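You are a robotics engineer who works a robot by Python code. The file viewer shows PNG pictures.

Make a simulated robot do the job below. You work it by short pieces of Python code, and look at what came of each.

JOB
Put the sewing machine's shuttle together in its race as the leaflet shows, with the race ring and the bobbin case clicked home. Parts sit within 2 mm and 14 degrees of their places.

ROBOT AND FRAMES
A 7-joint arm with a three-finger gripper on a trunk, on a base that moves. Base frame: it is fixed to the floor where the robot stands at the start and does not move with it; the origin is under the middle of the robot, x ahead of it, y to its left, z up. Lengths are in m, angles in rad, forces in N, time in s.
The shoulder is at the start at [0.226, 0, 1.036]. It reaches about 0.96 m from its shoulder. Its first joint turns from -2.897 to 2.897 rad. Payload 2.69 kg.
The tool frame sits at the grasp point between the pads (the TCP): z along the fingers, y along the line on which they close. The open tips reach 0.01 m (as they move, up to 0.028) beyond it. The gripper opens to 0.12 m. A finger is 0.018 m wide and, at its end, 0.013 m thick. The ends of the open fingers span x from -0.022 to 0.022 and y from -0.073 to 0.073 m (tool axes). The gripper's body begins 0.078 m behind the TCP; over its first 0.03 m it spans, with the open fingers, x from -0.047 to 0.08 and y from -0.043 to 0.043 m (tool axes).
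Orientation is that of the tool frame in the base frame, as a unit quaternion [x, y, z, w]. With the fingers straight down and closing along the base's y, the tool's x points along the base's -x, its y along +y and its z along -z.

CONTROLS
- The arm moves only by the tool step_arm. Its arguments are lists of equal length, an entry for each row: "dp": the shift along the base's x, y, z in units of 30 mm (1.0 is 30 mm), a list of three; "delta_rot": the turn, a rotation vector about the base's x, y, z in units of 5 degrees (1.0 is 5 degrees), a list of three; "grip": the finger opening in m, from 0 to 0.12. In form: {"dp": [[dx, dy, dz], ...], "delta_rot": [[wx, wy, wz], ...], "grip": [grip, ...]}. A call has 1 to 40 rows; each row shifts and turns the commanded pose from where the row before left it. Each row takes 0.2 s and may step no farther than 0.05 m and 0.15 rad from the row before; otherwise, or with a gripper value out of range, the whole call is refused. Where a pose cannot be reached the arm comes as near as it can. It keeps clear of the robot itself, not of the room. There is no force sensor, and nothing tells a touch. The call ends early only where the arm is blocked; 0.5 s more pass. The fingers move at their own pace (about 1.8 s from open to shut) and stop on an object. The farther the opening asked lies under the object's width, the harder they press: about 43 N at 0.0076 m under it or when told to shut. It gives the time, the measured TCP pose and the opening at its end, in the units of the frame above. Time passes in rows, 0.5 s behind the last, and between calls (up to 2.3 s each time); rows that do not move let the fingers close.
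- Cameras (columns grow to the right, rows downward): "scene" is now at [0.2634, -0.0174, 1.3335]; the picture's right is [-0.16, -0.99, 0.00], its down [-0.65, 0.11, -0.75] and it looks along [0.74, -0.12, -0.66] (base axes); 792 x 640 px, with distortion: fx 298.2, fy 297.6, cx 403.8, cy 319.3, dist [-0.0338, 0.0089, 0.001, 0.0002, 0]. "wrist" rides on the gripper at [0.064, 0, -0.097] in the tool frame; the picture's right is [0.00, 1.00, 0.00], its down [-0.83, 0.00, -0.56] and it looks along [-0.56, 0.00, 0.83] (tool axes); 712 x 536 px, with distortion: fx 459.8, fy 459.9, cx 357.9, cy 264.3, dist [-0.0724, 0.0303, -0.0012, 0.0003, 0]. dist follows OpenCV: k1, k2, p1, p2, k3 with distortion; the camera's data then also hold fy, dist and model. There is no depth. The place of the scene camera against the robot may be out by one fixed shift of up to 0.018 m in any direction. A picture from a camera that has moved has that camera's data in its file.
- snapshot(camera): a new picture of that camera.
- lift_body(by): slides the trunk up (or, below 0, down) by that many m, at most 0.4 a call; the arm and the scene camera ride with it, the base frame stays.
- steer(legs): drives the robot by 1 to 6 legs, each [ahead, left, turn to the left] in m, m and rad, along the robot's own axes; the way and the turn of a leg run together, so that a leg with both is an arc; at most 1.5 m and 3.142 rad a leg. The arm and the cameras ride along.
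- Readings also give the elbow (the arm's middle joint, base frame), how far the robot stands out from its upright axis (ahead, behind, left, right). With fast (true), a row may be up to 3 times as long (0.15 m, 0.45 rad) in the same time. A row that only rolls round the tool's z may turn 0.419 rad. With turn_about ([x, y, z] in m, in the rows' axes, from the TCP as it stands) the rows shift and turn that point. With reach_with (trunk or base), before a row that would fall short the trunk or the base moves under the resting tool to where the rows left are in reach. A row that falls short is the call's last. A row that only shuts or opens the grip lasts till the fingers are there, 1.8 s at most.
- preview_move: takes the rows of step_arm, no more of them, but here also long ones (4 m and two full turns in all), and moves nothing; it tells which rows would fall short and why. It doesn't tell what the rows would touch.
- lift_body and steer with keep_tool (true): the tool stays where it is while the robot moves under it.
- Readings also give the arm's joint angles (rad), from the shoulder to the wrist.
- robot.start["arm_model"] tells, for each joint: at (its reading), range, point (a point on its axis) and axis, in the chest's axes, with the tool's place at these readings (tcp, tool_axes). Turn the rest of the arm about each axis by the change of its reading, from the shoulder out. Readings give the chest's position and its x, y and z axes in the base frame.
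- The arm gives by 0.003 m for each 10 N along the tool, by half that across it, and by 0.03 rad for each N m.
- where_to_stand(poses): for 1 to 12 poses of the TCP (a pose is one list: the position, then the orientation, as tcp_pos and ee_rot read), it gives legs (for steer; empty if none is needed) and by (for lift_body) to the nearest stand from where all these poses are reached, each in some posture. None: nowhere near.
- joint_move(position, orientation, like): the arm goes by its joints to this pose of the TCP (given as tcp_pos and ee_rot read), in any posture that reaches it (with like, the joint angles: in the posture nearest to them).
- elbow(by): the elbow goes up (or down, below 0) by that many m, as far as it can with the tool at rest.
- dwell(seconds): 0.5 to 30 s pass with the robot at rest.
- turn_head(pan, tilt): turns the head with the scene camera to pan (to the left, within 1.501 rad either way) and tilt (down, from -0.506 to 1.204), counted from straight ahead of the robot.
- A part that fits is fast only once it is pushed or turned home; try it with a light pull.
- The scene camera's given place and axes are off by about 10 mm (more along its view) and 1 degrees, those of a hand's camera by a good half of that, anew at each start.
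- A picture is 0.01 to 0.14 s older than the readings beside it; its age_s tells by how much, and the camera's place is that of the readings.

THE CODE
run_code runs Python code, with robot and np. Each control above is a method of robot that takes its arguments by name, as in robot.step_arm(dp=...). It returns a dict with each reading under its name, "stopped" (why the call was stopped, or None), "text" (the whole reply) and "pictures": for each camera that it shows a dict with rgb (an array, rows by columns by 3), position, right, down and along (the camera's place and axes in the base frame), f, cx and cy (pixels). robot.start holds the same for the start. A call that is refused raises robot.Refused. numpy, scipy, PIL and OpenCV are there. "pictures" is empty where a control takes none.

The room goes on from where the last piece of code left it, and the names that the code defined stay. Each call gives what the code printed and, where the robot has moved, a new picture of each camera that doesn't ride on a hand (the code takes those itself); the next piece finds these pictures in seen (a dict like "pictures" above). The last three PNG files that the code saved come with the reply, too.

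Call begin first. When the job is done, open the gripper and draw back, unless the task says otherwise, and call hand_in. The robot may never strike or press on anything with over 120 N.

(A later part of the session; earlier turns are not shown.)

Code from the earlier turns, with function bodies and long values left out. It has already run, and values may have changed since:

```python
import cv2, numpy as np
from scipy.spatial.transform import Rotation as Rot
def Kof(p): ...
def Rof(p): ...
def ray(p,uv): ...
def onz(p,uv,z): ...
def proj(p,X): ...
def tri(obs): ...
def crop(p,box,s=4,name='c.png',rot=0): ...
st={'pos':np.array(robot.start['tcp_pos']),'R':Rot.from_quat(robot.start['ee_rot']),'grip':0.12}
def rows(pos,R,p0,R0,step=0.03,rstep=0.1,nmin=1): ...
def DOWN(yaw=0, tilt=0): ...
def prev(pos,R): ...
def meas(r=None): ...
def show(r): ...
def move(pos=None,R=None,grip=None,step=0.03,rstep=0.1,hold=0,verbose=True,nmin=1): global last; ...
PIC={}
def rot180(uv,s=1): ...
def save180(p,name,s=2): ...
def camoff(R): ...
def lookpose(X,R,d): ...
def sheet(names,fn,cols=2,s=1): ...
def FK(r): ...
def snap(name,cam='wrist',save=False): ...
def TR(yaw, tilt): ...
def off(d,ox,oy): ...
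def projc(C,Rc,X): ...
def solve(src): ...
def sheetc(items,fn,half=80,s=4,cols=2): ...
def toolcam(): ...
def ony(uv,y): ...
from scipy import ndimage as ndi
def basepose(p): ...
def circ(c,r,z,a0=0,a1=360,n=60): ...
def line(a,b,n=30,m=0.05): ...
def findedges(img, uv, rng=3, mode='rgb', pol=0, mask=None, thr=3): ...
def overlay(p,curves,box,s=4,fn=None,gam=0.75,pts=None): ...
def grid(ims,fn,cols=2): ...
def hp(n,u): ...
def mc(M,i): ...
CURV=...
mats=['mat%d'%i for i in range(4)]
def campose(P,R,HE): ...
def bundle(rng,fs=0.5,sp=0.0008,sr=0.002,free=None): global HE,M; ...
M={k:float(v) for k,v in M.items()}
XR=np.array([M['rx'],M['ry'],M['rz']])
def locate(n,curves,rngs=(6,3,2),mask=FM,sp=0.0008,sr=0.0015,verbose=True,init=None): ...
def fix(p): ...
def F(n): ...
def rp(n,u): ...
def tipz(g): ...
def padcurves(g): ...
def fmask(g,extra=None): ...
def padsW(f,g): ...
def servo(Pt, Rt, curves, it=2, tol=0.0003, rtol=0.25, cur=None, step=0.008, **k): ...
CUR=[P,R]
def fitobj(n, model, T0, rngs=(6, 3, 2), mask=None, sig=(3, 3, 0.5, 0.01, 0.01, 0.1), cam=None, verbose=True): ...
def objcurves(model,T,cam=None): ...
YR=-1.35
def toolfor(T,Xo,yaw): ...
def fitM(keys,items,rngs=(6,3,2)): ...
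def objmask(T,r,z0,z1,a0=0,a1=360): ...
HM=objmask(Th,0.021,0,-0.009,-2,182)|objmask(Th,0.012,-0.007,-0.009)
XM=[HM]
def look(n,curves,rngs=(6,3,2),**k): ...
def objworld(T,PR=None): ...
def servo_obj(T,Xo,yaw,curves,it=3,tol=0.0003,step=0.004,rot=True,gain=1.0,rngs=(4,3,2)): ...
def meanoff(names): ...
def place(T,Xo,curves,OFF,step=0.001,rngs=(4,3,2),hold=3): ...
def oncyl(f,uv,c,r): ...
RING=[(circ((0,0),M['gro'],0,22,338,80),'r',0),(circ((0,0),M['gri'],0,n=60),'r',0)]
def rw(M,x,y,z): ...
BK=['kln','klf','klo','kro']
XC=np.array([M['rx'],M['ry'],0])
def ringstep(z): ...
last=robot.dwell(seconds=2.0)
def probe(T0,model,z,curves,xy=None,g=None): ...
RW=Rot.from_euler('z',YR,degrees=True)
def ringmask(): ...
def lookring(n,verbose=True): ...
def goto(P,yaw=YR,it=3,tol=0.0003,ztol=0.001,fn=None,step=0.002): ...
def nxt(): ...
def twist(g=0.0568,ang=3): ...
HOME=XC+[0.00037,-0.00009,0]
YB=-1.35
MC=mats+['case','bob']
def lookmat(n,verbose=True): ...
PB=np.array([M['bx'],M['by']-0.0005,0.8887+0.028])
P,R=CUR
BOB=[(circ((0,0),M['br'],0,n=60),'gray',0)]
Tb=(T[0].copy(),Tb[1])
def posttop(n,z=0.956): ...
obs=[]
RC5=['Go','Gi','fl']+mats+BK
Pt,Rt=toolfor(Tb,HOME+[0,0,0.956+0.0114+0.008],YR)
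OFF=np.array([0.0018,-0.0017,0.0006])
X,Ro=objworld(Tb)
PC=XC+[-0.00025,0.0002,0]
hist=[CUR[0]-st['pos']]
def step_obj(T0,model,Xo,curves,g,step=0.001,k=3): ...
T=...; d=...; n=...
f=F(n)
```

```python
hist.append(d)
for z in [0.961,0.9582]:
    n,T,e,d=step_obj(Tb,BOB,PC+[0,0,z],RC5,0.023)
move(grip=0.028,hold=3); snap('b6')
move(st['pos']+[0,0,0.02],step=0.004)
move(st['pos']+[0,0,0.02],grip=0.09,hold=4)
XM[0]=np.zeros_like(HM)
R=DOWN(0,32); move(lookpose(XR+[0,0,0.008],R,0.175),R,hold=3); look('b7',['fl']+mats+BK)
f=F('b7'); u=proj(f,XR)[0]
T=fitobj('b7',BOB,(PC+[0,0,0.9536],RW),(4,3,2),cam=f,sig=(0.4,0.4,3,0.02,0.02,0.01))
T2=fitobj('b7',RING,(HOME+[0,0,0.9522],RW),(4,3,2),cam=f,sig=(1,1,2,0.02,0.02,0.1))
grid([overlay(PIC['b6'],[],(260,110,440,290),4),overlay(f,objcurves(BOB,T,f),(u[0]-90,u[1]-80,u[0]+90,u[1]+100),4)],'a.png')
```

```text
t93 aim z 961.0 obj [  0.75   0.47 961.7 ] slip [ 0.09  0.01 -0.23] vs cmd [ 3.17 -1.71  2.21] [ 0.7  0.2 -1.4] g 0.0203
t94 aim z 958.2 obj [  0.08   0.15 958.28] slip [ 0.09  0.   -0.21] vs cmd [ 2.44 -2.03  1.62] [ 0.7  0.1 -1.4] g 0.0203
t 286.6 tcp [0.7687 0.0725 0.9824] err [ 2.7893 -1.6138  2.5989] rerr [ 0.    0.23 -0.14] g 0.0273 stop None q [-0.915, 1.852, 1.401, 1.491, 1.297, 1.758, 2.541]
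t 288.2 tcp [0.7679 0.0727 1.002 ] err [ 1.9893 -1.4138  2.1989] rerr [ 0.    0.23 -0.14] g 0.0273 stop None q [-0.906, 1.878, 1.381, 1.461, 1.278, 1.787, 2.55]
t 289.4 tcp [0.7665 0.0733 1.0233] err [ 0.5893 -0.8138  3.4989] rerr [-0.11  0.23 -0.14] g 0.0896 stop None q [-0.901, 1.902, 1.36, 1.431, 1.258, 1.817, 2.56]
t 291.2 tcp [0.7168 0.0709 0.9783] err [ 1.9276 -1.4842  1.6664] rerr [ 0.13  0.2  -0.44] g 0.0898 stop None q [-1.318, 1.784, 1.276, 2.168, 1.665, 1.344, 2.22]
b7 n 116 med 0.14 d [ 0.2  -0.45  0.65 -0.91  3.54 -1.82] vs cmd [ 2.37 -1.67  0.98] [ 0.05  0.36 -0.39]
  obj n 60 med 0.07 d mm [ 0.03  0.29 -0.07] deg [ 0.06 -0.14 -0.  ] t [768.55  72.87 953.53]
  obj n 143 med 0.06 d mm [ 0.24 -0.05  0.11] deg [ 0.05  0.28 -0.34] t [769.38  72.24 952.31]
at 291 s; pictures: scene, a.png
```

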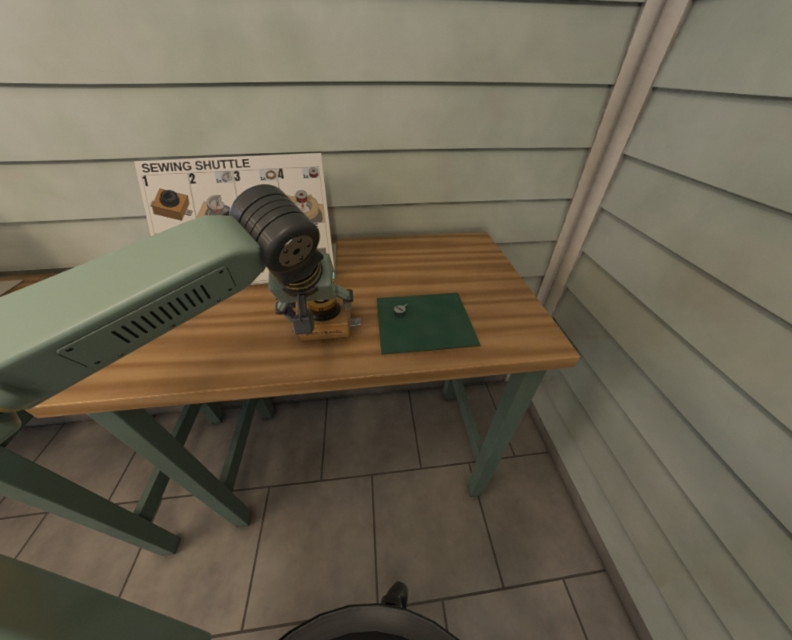

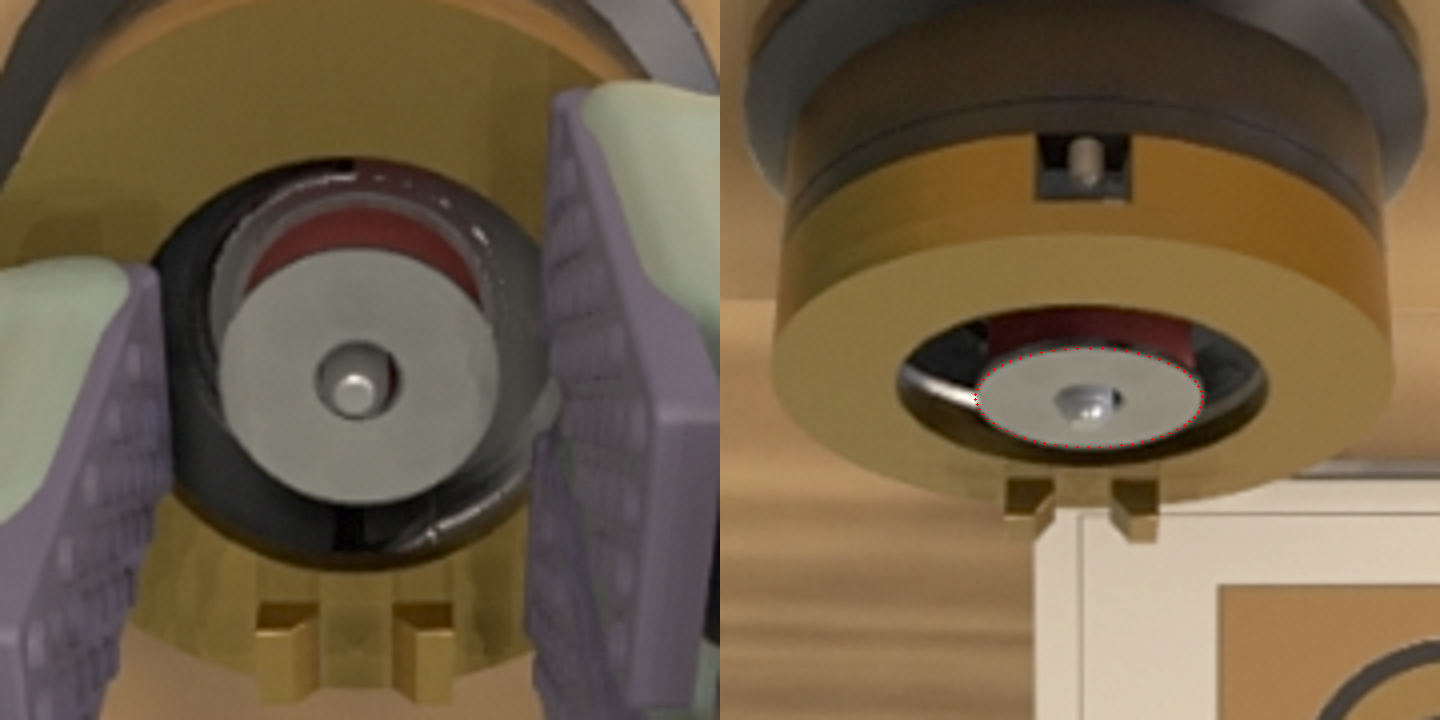

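```python
c1=F('case1'); crop(c1,(290,195,420,315),8,'b.png')
for u in [(1109-712,214),(1115-712,222)]:
    X=onz(c1,u,M['cz']); v=(X[:2]-[M['cx'],M['cy']])*1000; print(v,np.hypot(*v),np.degrees(np.arctan2(v[1],v[0])))
move(st['pos']+[0,0,0.06])
move([0.775,0.0,1.04],DOWN(60,0))
MC=mats+['case']
move([M['cx'],M['cy'],1.0],DOWN(128,0),grip=0.04)
move([M['cx']-0.001,M['cy']+0.002,0.945],hold=3,step=0.015)
CUR[:]=look('c3',MC)
f=F('c3')
overlay(f,[proj(f,CURV[c][0](M)) for c in MC],(0,0,712,536),2,'a.png');
```

```text
[ 17.1054 -19.4484] 25.90053624385999 -48.667457195231464
[ 14.4421 -21.4813] 25.884700552581887 -56.086704147781816
t 292.3 tcp [0.7174 0.0703 1.0381] err [ 2.5276 -2.0842  1.4664] rerr [ 0.24  0.31 -0.41] g 0.0898 stop None q [-1.304, 1.855, 1.159, 2.08, 1.538, 1.414, 2.274]
t 295.1 tcp [0.7778 0.0008 1.0415] err [2.8 0.8 1.5] rerr [-0.17  0.3  -0.41] g 0.0898 stop None q [-0.749, 1.97, 1.4, 1.368, 1.197, 1.806, 1.4]
t 297.9 tcp [ 0.7829 -0.0882  1.0025] err [ 2.3497 -1.0552  2.5   ] rerr [ 0.26  0.   -0.21] g 0.0394 stop None q [-0.588, 1.986, 1.527, 1.388, 1.169, 1.684, 0.079]
t 299.3 tcp [ 0.7804 -0.0869  0.9465] err [ 0.8497 -1.7552  1.5   ] rerr [ 0.21 -0.1  -0.31] g 0.0394 stop None q [-0.613, 1.922, 1.574, 1.475, 1.222, 1.599, 0.045]
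c3 n 86 med 0.09 d [-0.15 -0.67 -0.15  1.89 -0.57 -0.25] vs cmd [ 1.36 -1.92  1.38] [ 0.12 -0.15 -0.09]
at 299 s; pictures: scene, b.png, a.png
```

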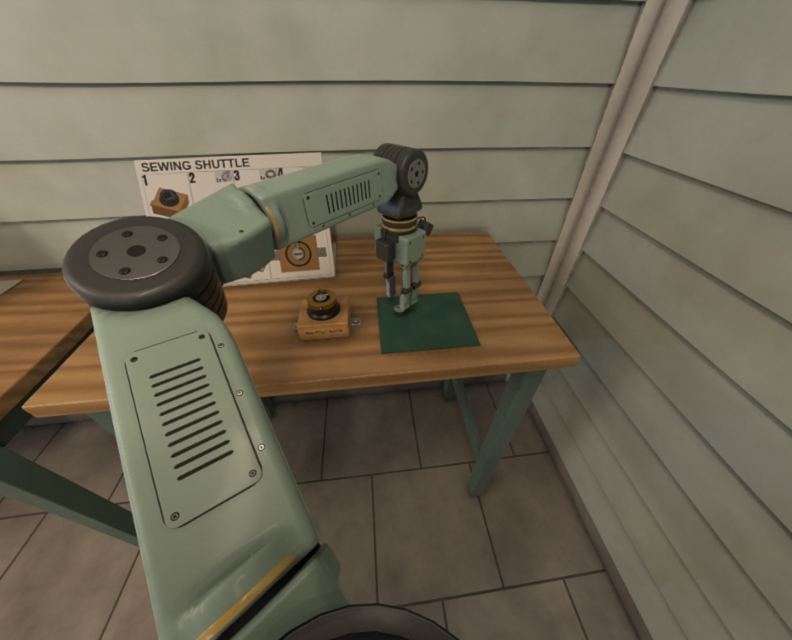

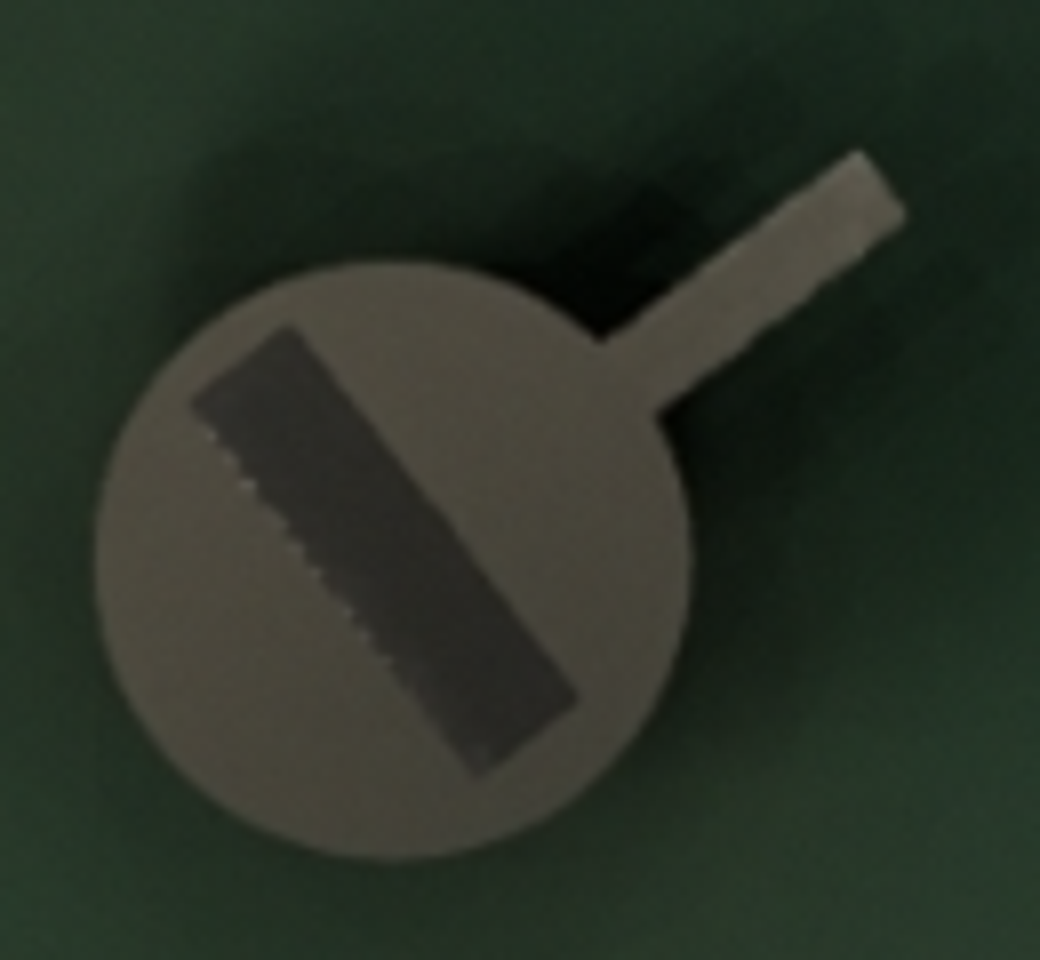

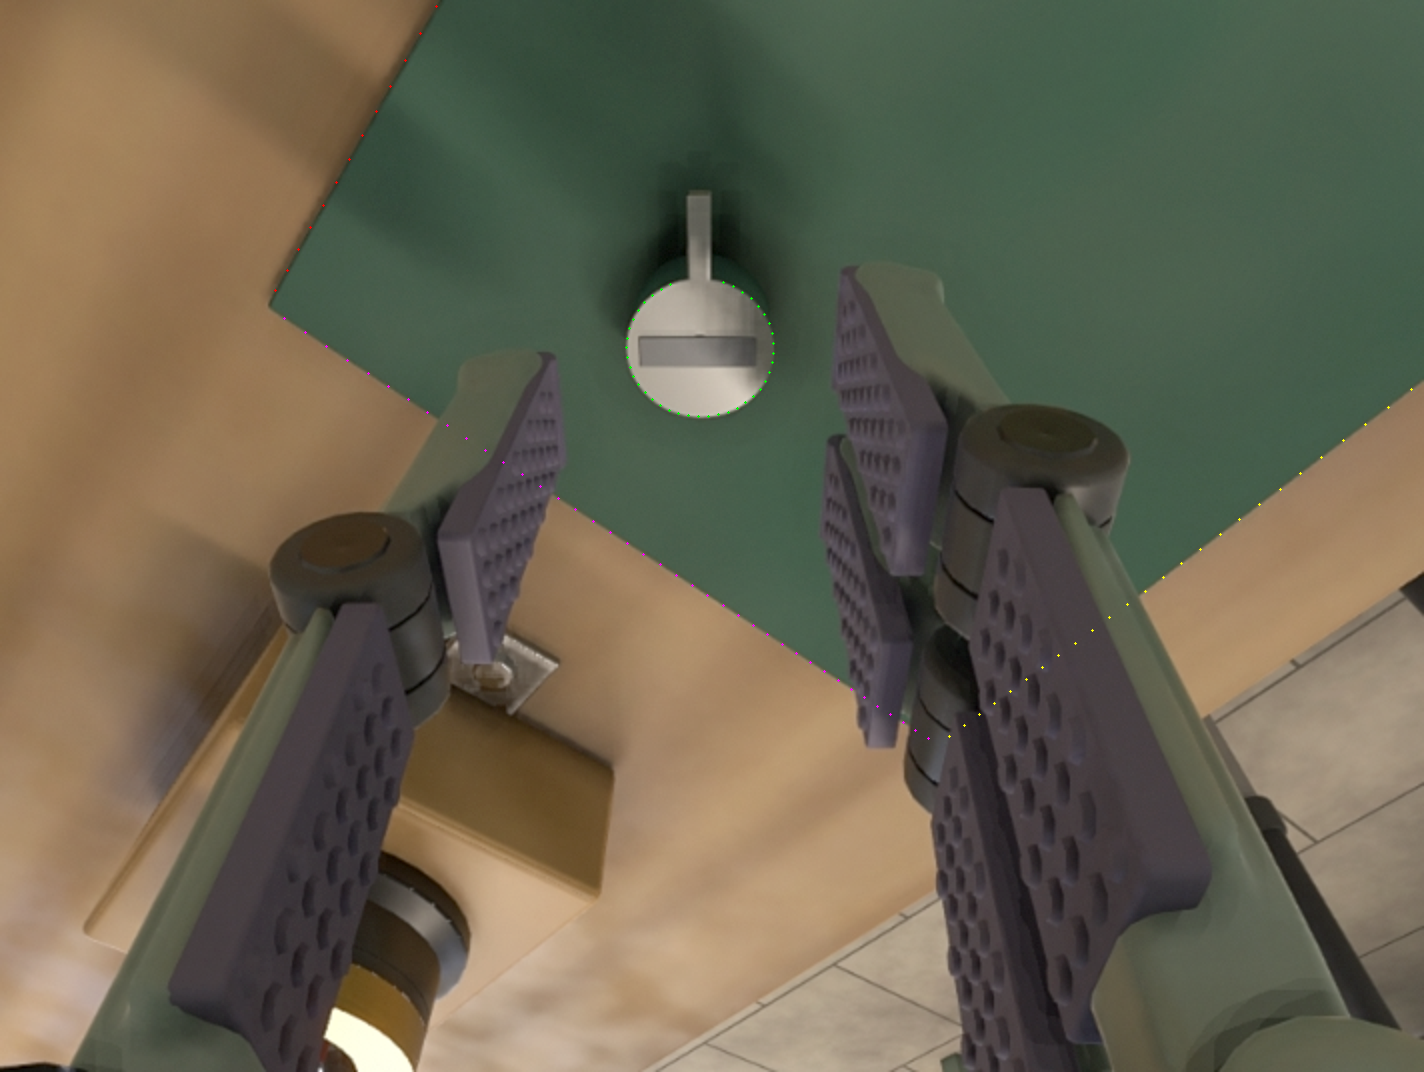

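```python
YC=-52.4
CASE=[(circ((0,0),M['cr'],0,14,346,60),'gray',0)]+[(line((0.013,sg*0.00175,0),(0.0255,sg*0.00175,0),12,0.05),'gray',0) for sg in (1,-1)]
ytool=DOWN(YC+180).apply([0,1,0])
PK=np.array([M['cx'],M['cy'],0.8919+0.028])-0.0006*ytool
goto(PK+[0,0,0.01],YC+180,it=1,fn=lookmat,step=0.005)
goto(PK,YC+180,it=6,tol=0.0004,ztol=0.0004,fn=lookmat,step=0.003)
P,R=CUR
Tc0=(R.inv().apply(np.array([M['cx'],M['cy'],M['cz']])-P),R.inv()*Rot.from_euler('z',YC,degrees=True)); print(Tc0[0]*1000)
move(grip=0.028,hold=1)
move(grip=0.0205,hold=3); snap('c4')
T=fitobj('c4',CASE,Tc0,mask=fmask(0.027),sig=(3,3,0.3,0.003,0.003,0.1))
move(st['pos']+[0,0,0.02],step=0.004,hold=1); snap('c5')
Tc=fitobj('c5',CASE,T,mask=fmask(0.027),sig=(3,3,0.3,0.003,0.003,0.1))
grid([overlay(PIC[n],objcurves(CASE,Tc)+[proj(toolcam(),Tc[0]+Tc[1].apply(circ((0,0),M['cr'],-0.0139,-80,80,20)))],(260,100,440,280),4) for n in ['c4','c5']],'a.png')
```

```text
goto err [-0.07  0.38 -0.25] tries 1
goto err [-0.37  0.81 -0.59] tries 6
[ 0.9004  0.8846 23.1198]
t 306.3 tcp [ 0.7817 -0.0872  0.9211] err [ 2.9198 -2.1882  3.9557] rerr [-0.05 -0.1  -0.42] g 0.0276 stop None q [-0.618, 1.888, 1.602, 1.504, 1.253, 1.562, 0.042]
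t 307.7 tcp [ 0.7817 -0.0872  0.9212] err [ 2.9198 -2.1882  4.0557] rerr [-0.05 -0.1  -0.42] g 0.0244 stop None q [-0.618, 1.888, 1.602, 1.504, 1.253, 1.562, 0.042]
  obj n 68 med 0.09 d mm [ 0.   -0.21  0.01] deg [ 0.02  0.01 -0.23] t [ 0.9   0.67 23.13]
t 309.2 tcp [ 0.7813 -0.0878  0.9407] err [ 2.5198 -2.7882  3.5557] rerr [-0.05 -0.1  -0.42] g 0.0244 stop None q [-0.613, 1.915, 1.581, 1.484, 1.229, 1.592, 0.049]
  obj n 62 med 0.07 d mm [-0.    0.02 -0.01] deg [ 0.02  0.01 -0.11] t [ 0.9   0.69 23.12]
at 309 s; pictures: scene, a.png
```

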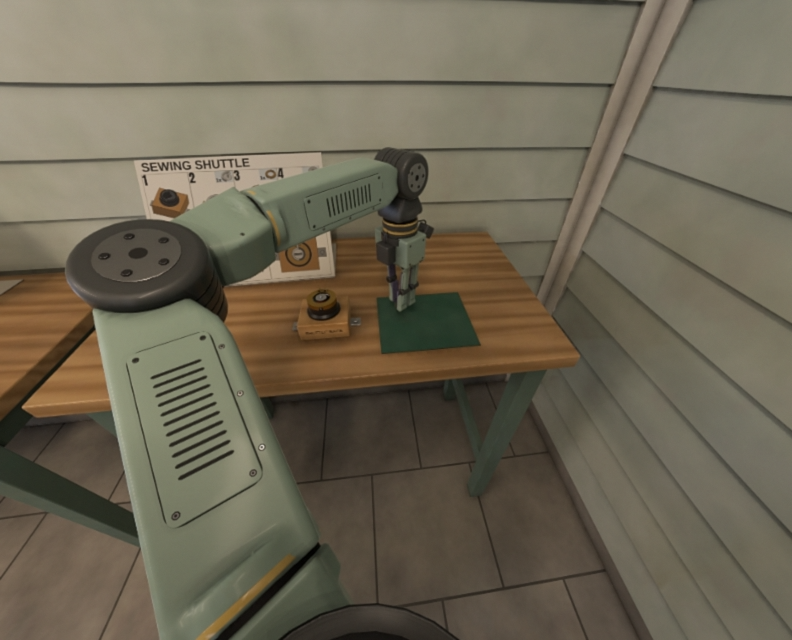

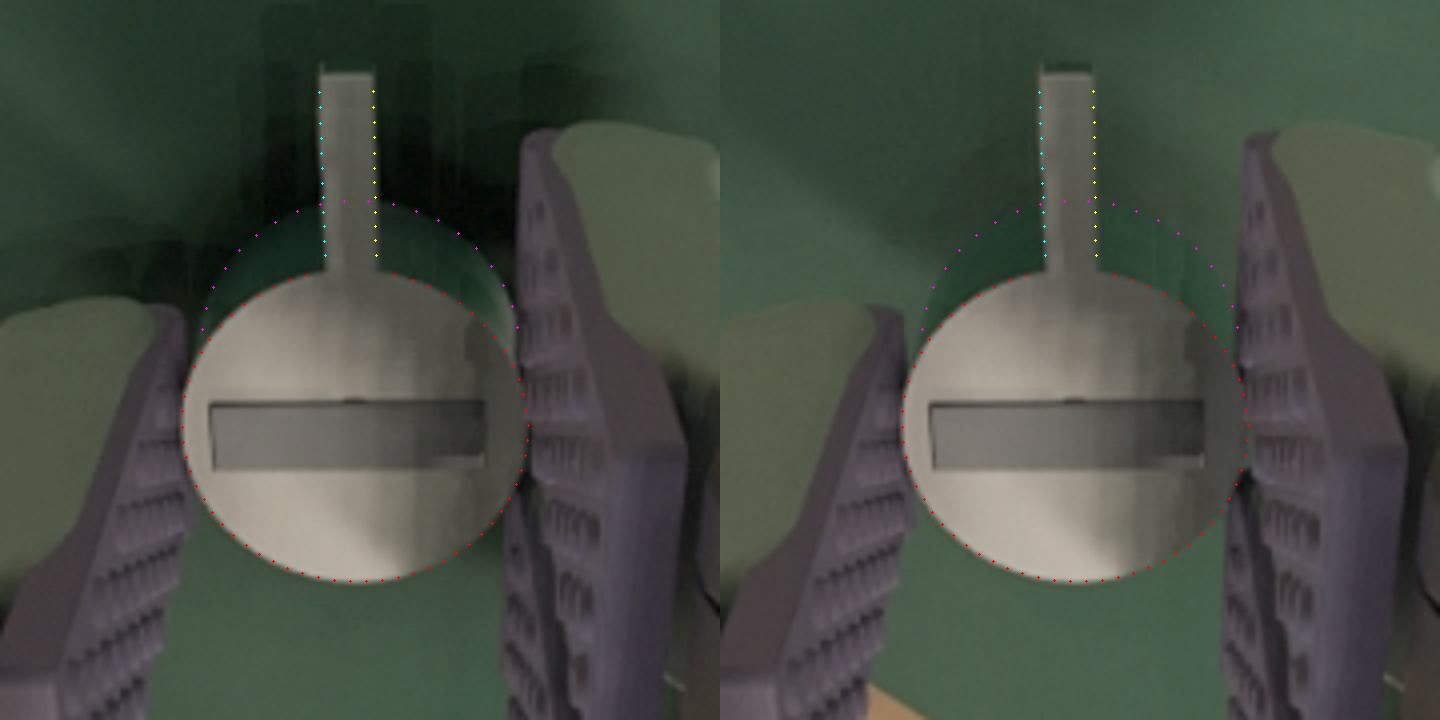

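```python
CURV['fl2']=(lambda M:circ((M['rx'],M['ry']),M['flr'],M['flz'],-70,70,50),'r',0)
RC6=['Go','Gi','fl2']+mats+BK
Pt,Rt=toolfor(Tc,PC+[0,0,0.9557+0.0139+0.025],YR); print(Pt,np.degrees((Rt*DOWN(180).inv()).as_rotvec()))
OFF=np.array([0.0015,-0.002,0.002])
move([st['pos'][0],st['pos'][1],1.04],step=0.02)
move([Pt[0]-OFF[0],Pt[1]-OFF[1],1.04],Rt,step=0.02,rstep=0.07)
move(Pt-OFF,step=0.006,hold=3)
XM[0]=objmask(Tc,0.0125,0,-0.0139)|objmask(Tc,0.026,0,-0.003,-5,5)
uv=proj(toolcam(),Tc[0]+Tc[1].apply([[0,0,0],[0.026,0,0]])); cv2.line(XM[0],tuple(uv[0].astype(int)),tuple(uv[1].astype(int)),1,24)
CUR[:]=look('c6',RC6,(4,3,2)); X,Ro=objworld(Tc); print((X-XC)*1000,np.degrees(Ro.as_rotvec()))
f=F('c6')
Tbb=fitobj('c6',BOB,(PC+[0,0,0.9535],RW),(4,3,2),cam=f,mask=XM[0]|fmask(0.0244),sig=(2,2,0.1,0.003,0.003,0.01)); print((Tbb[0]-XC)*1000)
overlay(f,[proj(f,CURV[c][0](M)) for c in ['Go','Gi','fl2']+BK]+objcurves(BOB,Tbb,f),(180,20,520,300),4,'a.png');
```

```text
[0.7677 0.0732 1.0177] [ 0.1757  0.0947 -1.8891]
t 310.8 tcp [ 0.7814 -0.0838  1.0419] err [2.6198 1.2118 1.9   ] rerr [-0.05 -0.1  -0.42] g 0.0244 stop None q [-0.579, 2.032, 1.491, 1.326, 1.138, 1.749, 0.117]
t 313.8 tcp [0.7664 0.0713 1.0414] err [ 0.217  -3.9356  1.4   ] rerr [ 0.05 -0.32 -0.29] g 0.0244 stop None q [-0.909, 2.047, 1.48, 1.405, 1.114, 1.728, -0.515]
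t 315.5 tcp [0.7686 0.0737 1.0175] err [ 2.417  -1.5356  1.7762] rerr [ 0.05 -0.21 -0.4 ] g 0.0244 stop None q [-0.92, 2.018, 1.501, 1.442, 1.136, 1.689, -0.524]
c6 n 169 med 0.14 d [-0.59  0.35  0.11 -0.34  1.6  -0.2 ] vs cmd [ 1.73 -1.45 -0.44] [ 0.12 -0.04 -0.1 ]
[ -0.008    0.7973 992.1636] [ 0.1177 -0.0346 -1.4458]
  obj n 15 med 0.07 d mm [0.21 0.25 0.  ] deg [-0. -0. -0.] t [768.73  72.84 953.5 ]
[ -0.0407   0.4549 953.501 ]
at 316 s; pictures: scene, a.png
```

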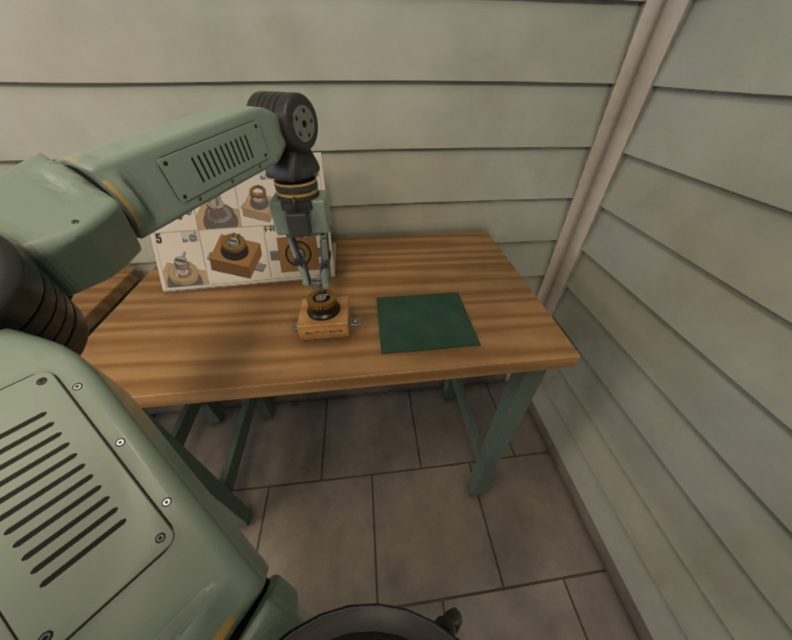

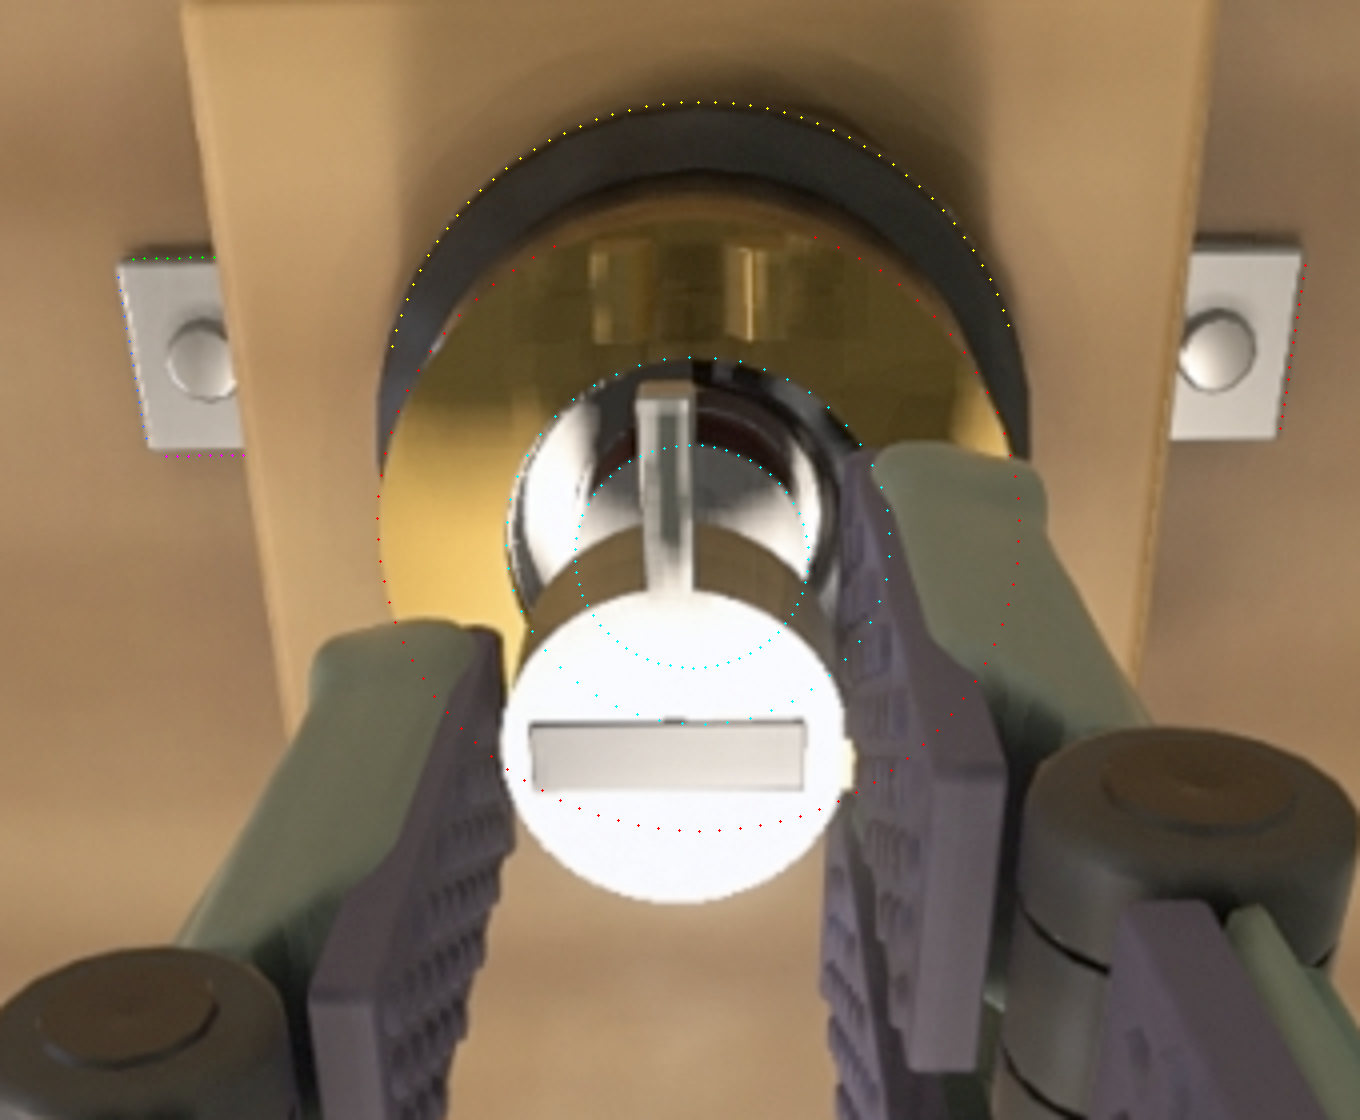

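```python
PC2=XC+[0.0,0.0002,0]
hist=[CUR[0]-st['pos']]
for z in [0.980,0.974,0.971,0.969]:
    n,T,e,d=step_obj(Tc,CASE,PC2+[0,0,z],RC6,0.027,step=0.002); hist.append(d)
f=F(n)
overlay(f,[proj(f,CURV[c][0](M)) for c in ['Go','Gi']]+objcurves(CASE,Tc),(230,70,470,300),5,'a.png');
```

```text
t102 aim z 980.0 obj [ -0.01   0.64 982.51] slip [ 0.11  0.04 -0.25] vs cmd [ 1.58 -0.77  1.82] [ 0.5  0.3 -0.8] g 0.0244
t103 aim z 974.0 obj [  0.11  -0.79 975.1 ] slip [ 0.15  0.04 -0.36] vs cmd [ 1.65 -1.84  1.44] [ 0.4  0.5 -0.8] g 0.0244
t104 aim z 971.0 obj [  0.2   -0.93 972.53] slip [ 0.15  0.04 -0.36] vs cmd [ 1.73 -2.25  2.12] [ 0.4  0.6 -0.8] g 0.0244
t105 aim z 969.0 obj [  0.37   0.02 970.14] slip [ 0.15  0.05 -0.38] vs cmd [ 1.87 -1.53  2.56] [ 0.3  0.5 -0.8] g 0.0244
at 321 s; pictures: scene, a.png
```

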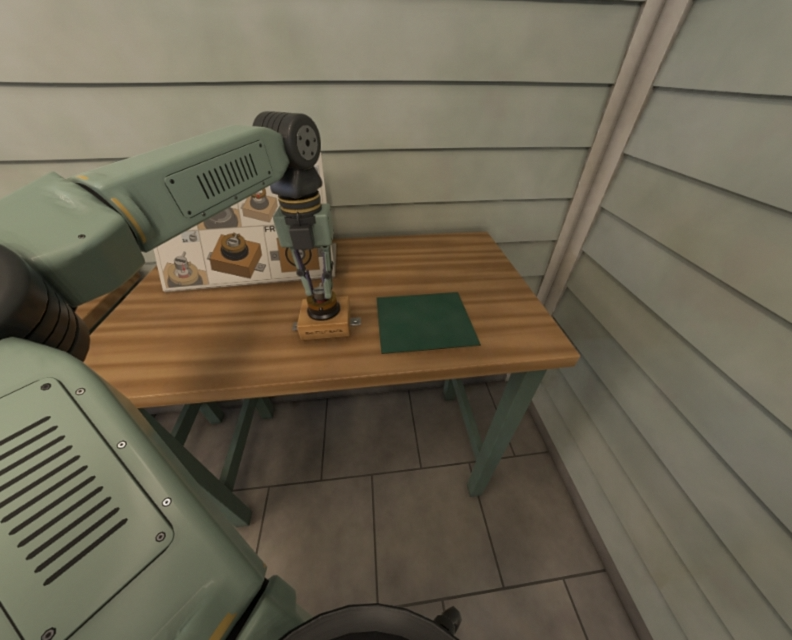

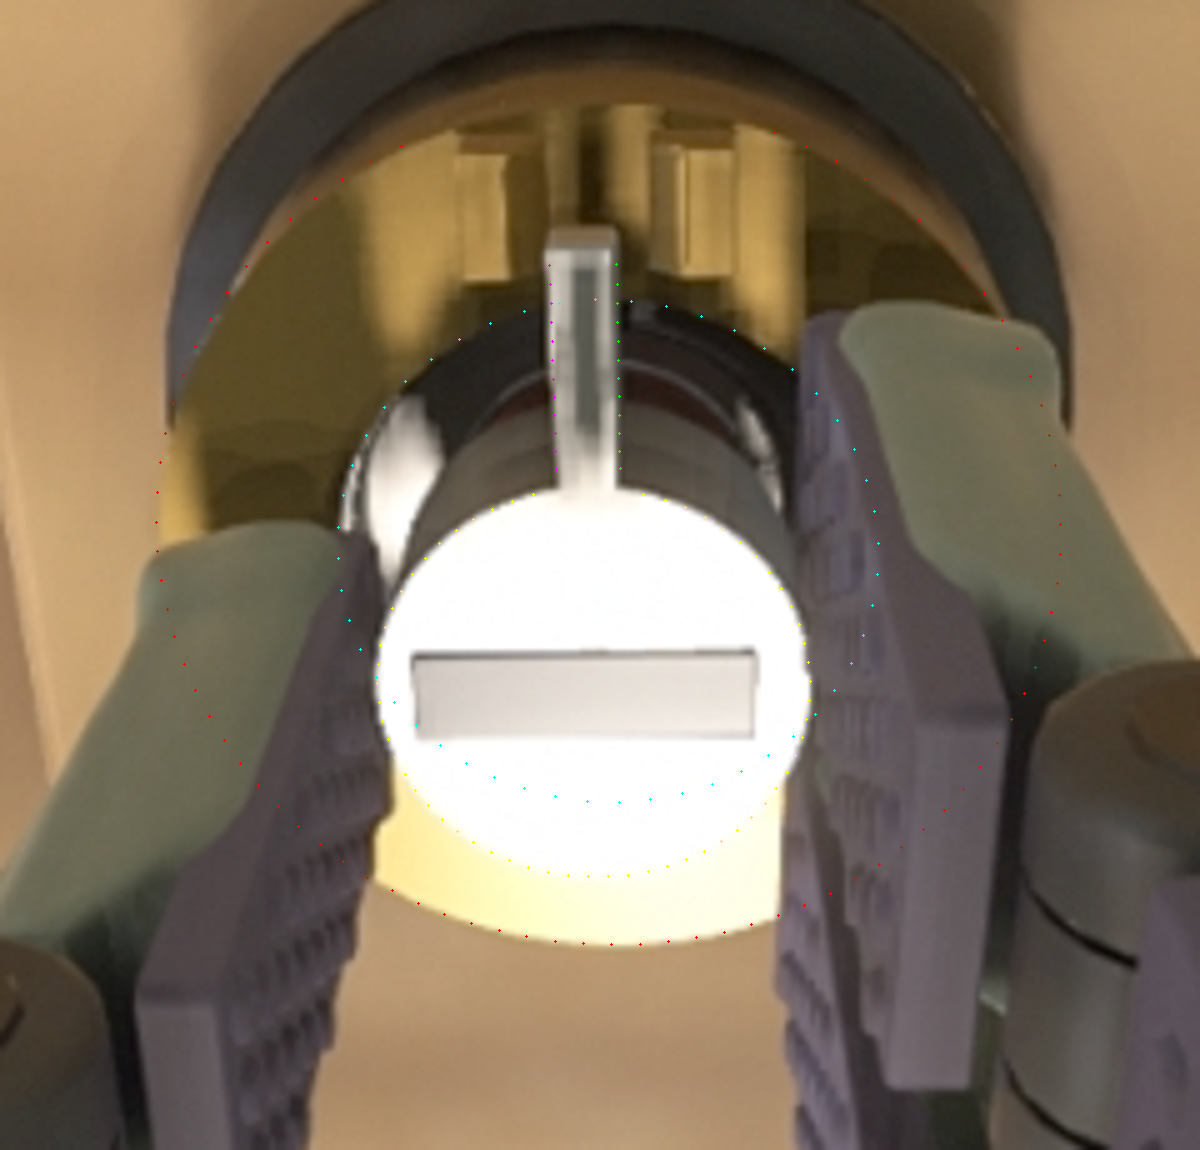

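```python
move(R=Rot.from_euler('z',-0.6,degrees=True)*st['R'],verbose=False)
for z in [0.9685,0.9662,0.964,0.961]:
    n,T,e,d=step_obj(Tc,CASE,PC2+[0,0,z],RC6,0.027)
    if z>0.968: hist.append(d)
    if abs(e[2])>0.0019 or np.abs(T[0]-Tc[0]).max()>0.001: print('check'); break
f=F(n)
overlay(f,[proj(f,CURV[c][0](M)) for c in ['Go','Gi']]+objcurves(CASE,Tc),(230,70,470,300),5,'a.png');
```

```text
t106 aim z 968.5 obj [ -0.58   0.19 968.77] slip [ 0.17  0.05 -0.41] vs cmd [ 1.  -1.6  1.9] [ 0.4  0.5 -1.3] g 0.0244
t107 aim z 966.2 obj [  0.64   0.11 966.15] slip [ 0.17  0.05 -0.42] vs cmd [ 2.   -1.64  1.72] [ 0.6  0.7 -1.3] g 0.0244
t108 aim z 964.0 obj [  0.49   0.16 963.13] slip [ 0.09  0.02 -0.22] vs cmd [ 1.91 -1.59  1.1 ] [ 0.7  0.5 -1.4] g 0.0244
t109 aim z 961.0 obj [  0.19   0.11 960.58] slip [ 0.1   0.05 -0.18] vs cmd [ 1.59 -1.62  1.59] [ 0.4  0.2 -1.2] g 0.0244
at 325 s; pictures: scene, a.png
```

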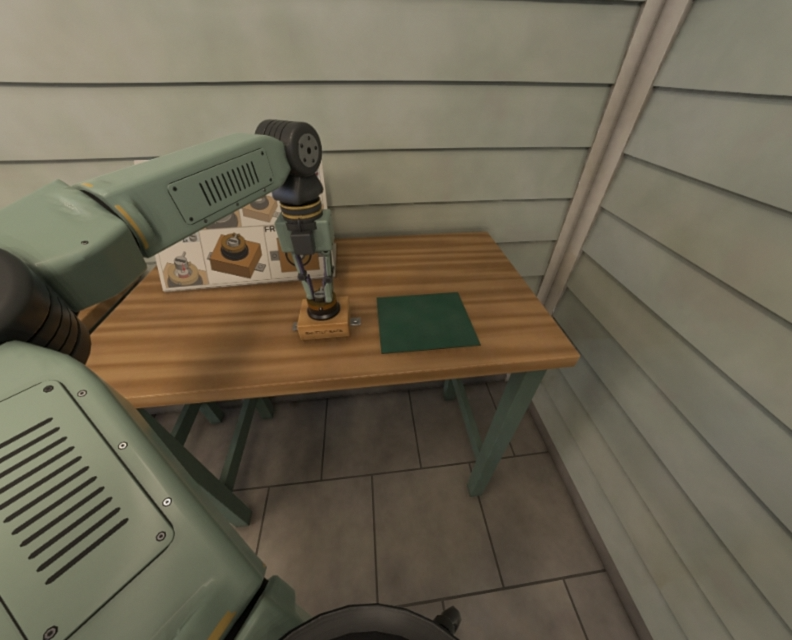

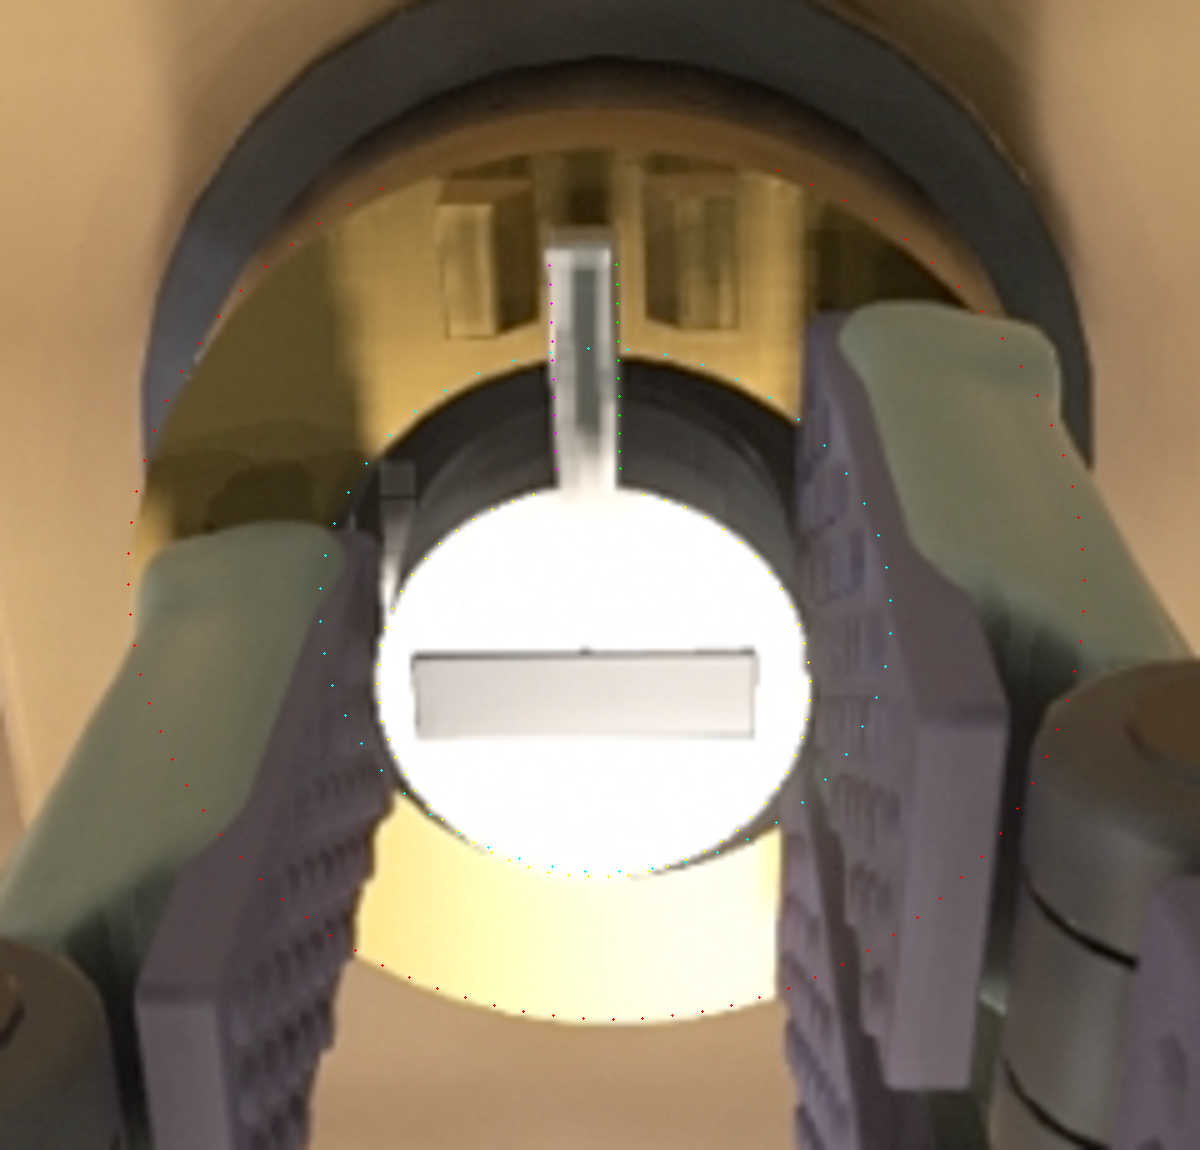

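```python
n,T,e,d=step_obj(Tc,CASE,PC2+[0,-0.0002,0.9585],RC6,0.027)
move(grip=0.032,hold=3); snap('c7')
move(st['pos']+[0,0,0.02],step=0.004)
move(st['pos']+[0,0,0.02],grip=0.09,hold=2)
XM[0]=np.zeros_like(HM)
move([0.75,0.072,1.03],DOWN(90,0)); move([0.74,0.072,1.03],DOWN(0,10))
R=DOWN(0,45); P=lookpose(XR+[0,0,0.008],R,0.175); move(P+[0,0,0.03],R); move(P,R,hold=3,step=0.01); look('c8',['fl']+mats+BK)
f=F('c8'); u=proj(f,XR)[0]
T2=fitobj('c8',RING,(HOME+[0,0,0.9522],RW),(4,3,2),cam=f,sig=(1,1,2,0.02,0.02,0.1))
T=fitobj('c8',CASE,(PC2+[0,0,0.9565],RW),(5,3,2),cam=f,sig=(0.4,0.4,3,0.02,0.02,0.03))
overlay(f,objcurves(CASE,T,f),(u[0]-110,u[1]-70,u[0]+110,u[1]+90),6,'b.png')
overlay(PIC['c7'],[],(230,70,470,300),4,'a.png');
```

```text
t110 aim z 958.5 obj [  0.06  -0.01 957.96] slip [ 0.11  0.03 -0.25] vs cmd [ 1.49 -1.74  1.4 ] [ 0.5  0.3 -1.4] g 0.0244
t 327.5 tcp [0.767  0.0727 0.9812] err [ 0.6403 -2.0877  1.7681] rerr [-0.07 -0.21 -0.26] g 0.0318 stop None q [-0.93, 1.977, 1.532, 1.497, 1.171, 1.637, -0.539]
t 329.0 tcp [0.768  0.0721 1.0021] err [ 1.6403 -2.6877  2.6681] rerr [-0.07 -0.21 -0.26] g 0.0318 stop None q [-0.923, 2.002, 1.513, 1.468, 1.15, 1.669, -0.527]
t 330.1 tcp [0.7671 0.0723 1.0229] err [ 0.7403 -2.4877  3.4681] rerr [-0.07 -0.21 -0.26] g 0.0893 stop None q [-0.916, 2.025, 1.494, 1.435, 1.131, 1.7, -0.517]
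t 333.6 tcp [0.752  0.0698 1.0315] err [ 2.  -2.2  1.5] rerr [ 0.    0.   -0.32] g 0.0893 stop None q [-0.929, 1.904, 1.319, 1.487, 1.248, 1.834, 0.932]
t 337.3 tcp [0.743  0.0707 1.0325] err [ 3.  -1.3  2.5] rerr [ 0.14  0.13 -0.33] g 0.0893 stop None q [-1.021, 1.824, 1.199, 1.682, 1.384, 1.773, 2.419]
t 339.1 tcp [0.7137 0.0696 0.9958] err [ 2.7145 -2.7842  1.8918] rerr [ 0.26 -0.18 -0.02] g 0.0893 stop None q [-1.363, 1.618, 1.194, 2.323, 1.93, 1.368, 2.152]
t 340.5 tcp [0.7122 0.0694 0.9664] err [ 1.2145 -2.9842  2.4918] rerr [ 0.15 -0.03 -0.06] g 0.0893 stop None q [-1.377, 1.583, 1.265, 2.353, 2.004, 1.342, 2.135]
c8 n 122 med 0.19 d [ 0.42 -0.33  0.26 -2.47  2.54 -1.76] vs cmd [ 2.4  -2.49  2.38] [-0.14  0.11 -0.04]
  obj n 123 med 0.09 d mm [ 0.55 -0.01  0.21] deg [ 0.03  0.23 -0.48] t [769.7   72.29 952.41]
  obj n 79 med 0.11 d mm [ 0.15  0.39 -0.55] deg [ 0.12 -0.09 -0.2 ] t [768.92  72.98 955.95]
at 341 s; pictures: scene, b.png, a.png
```

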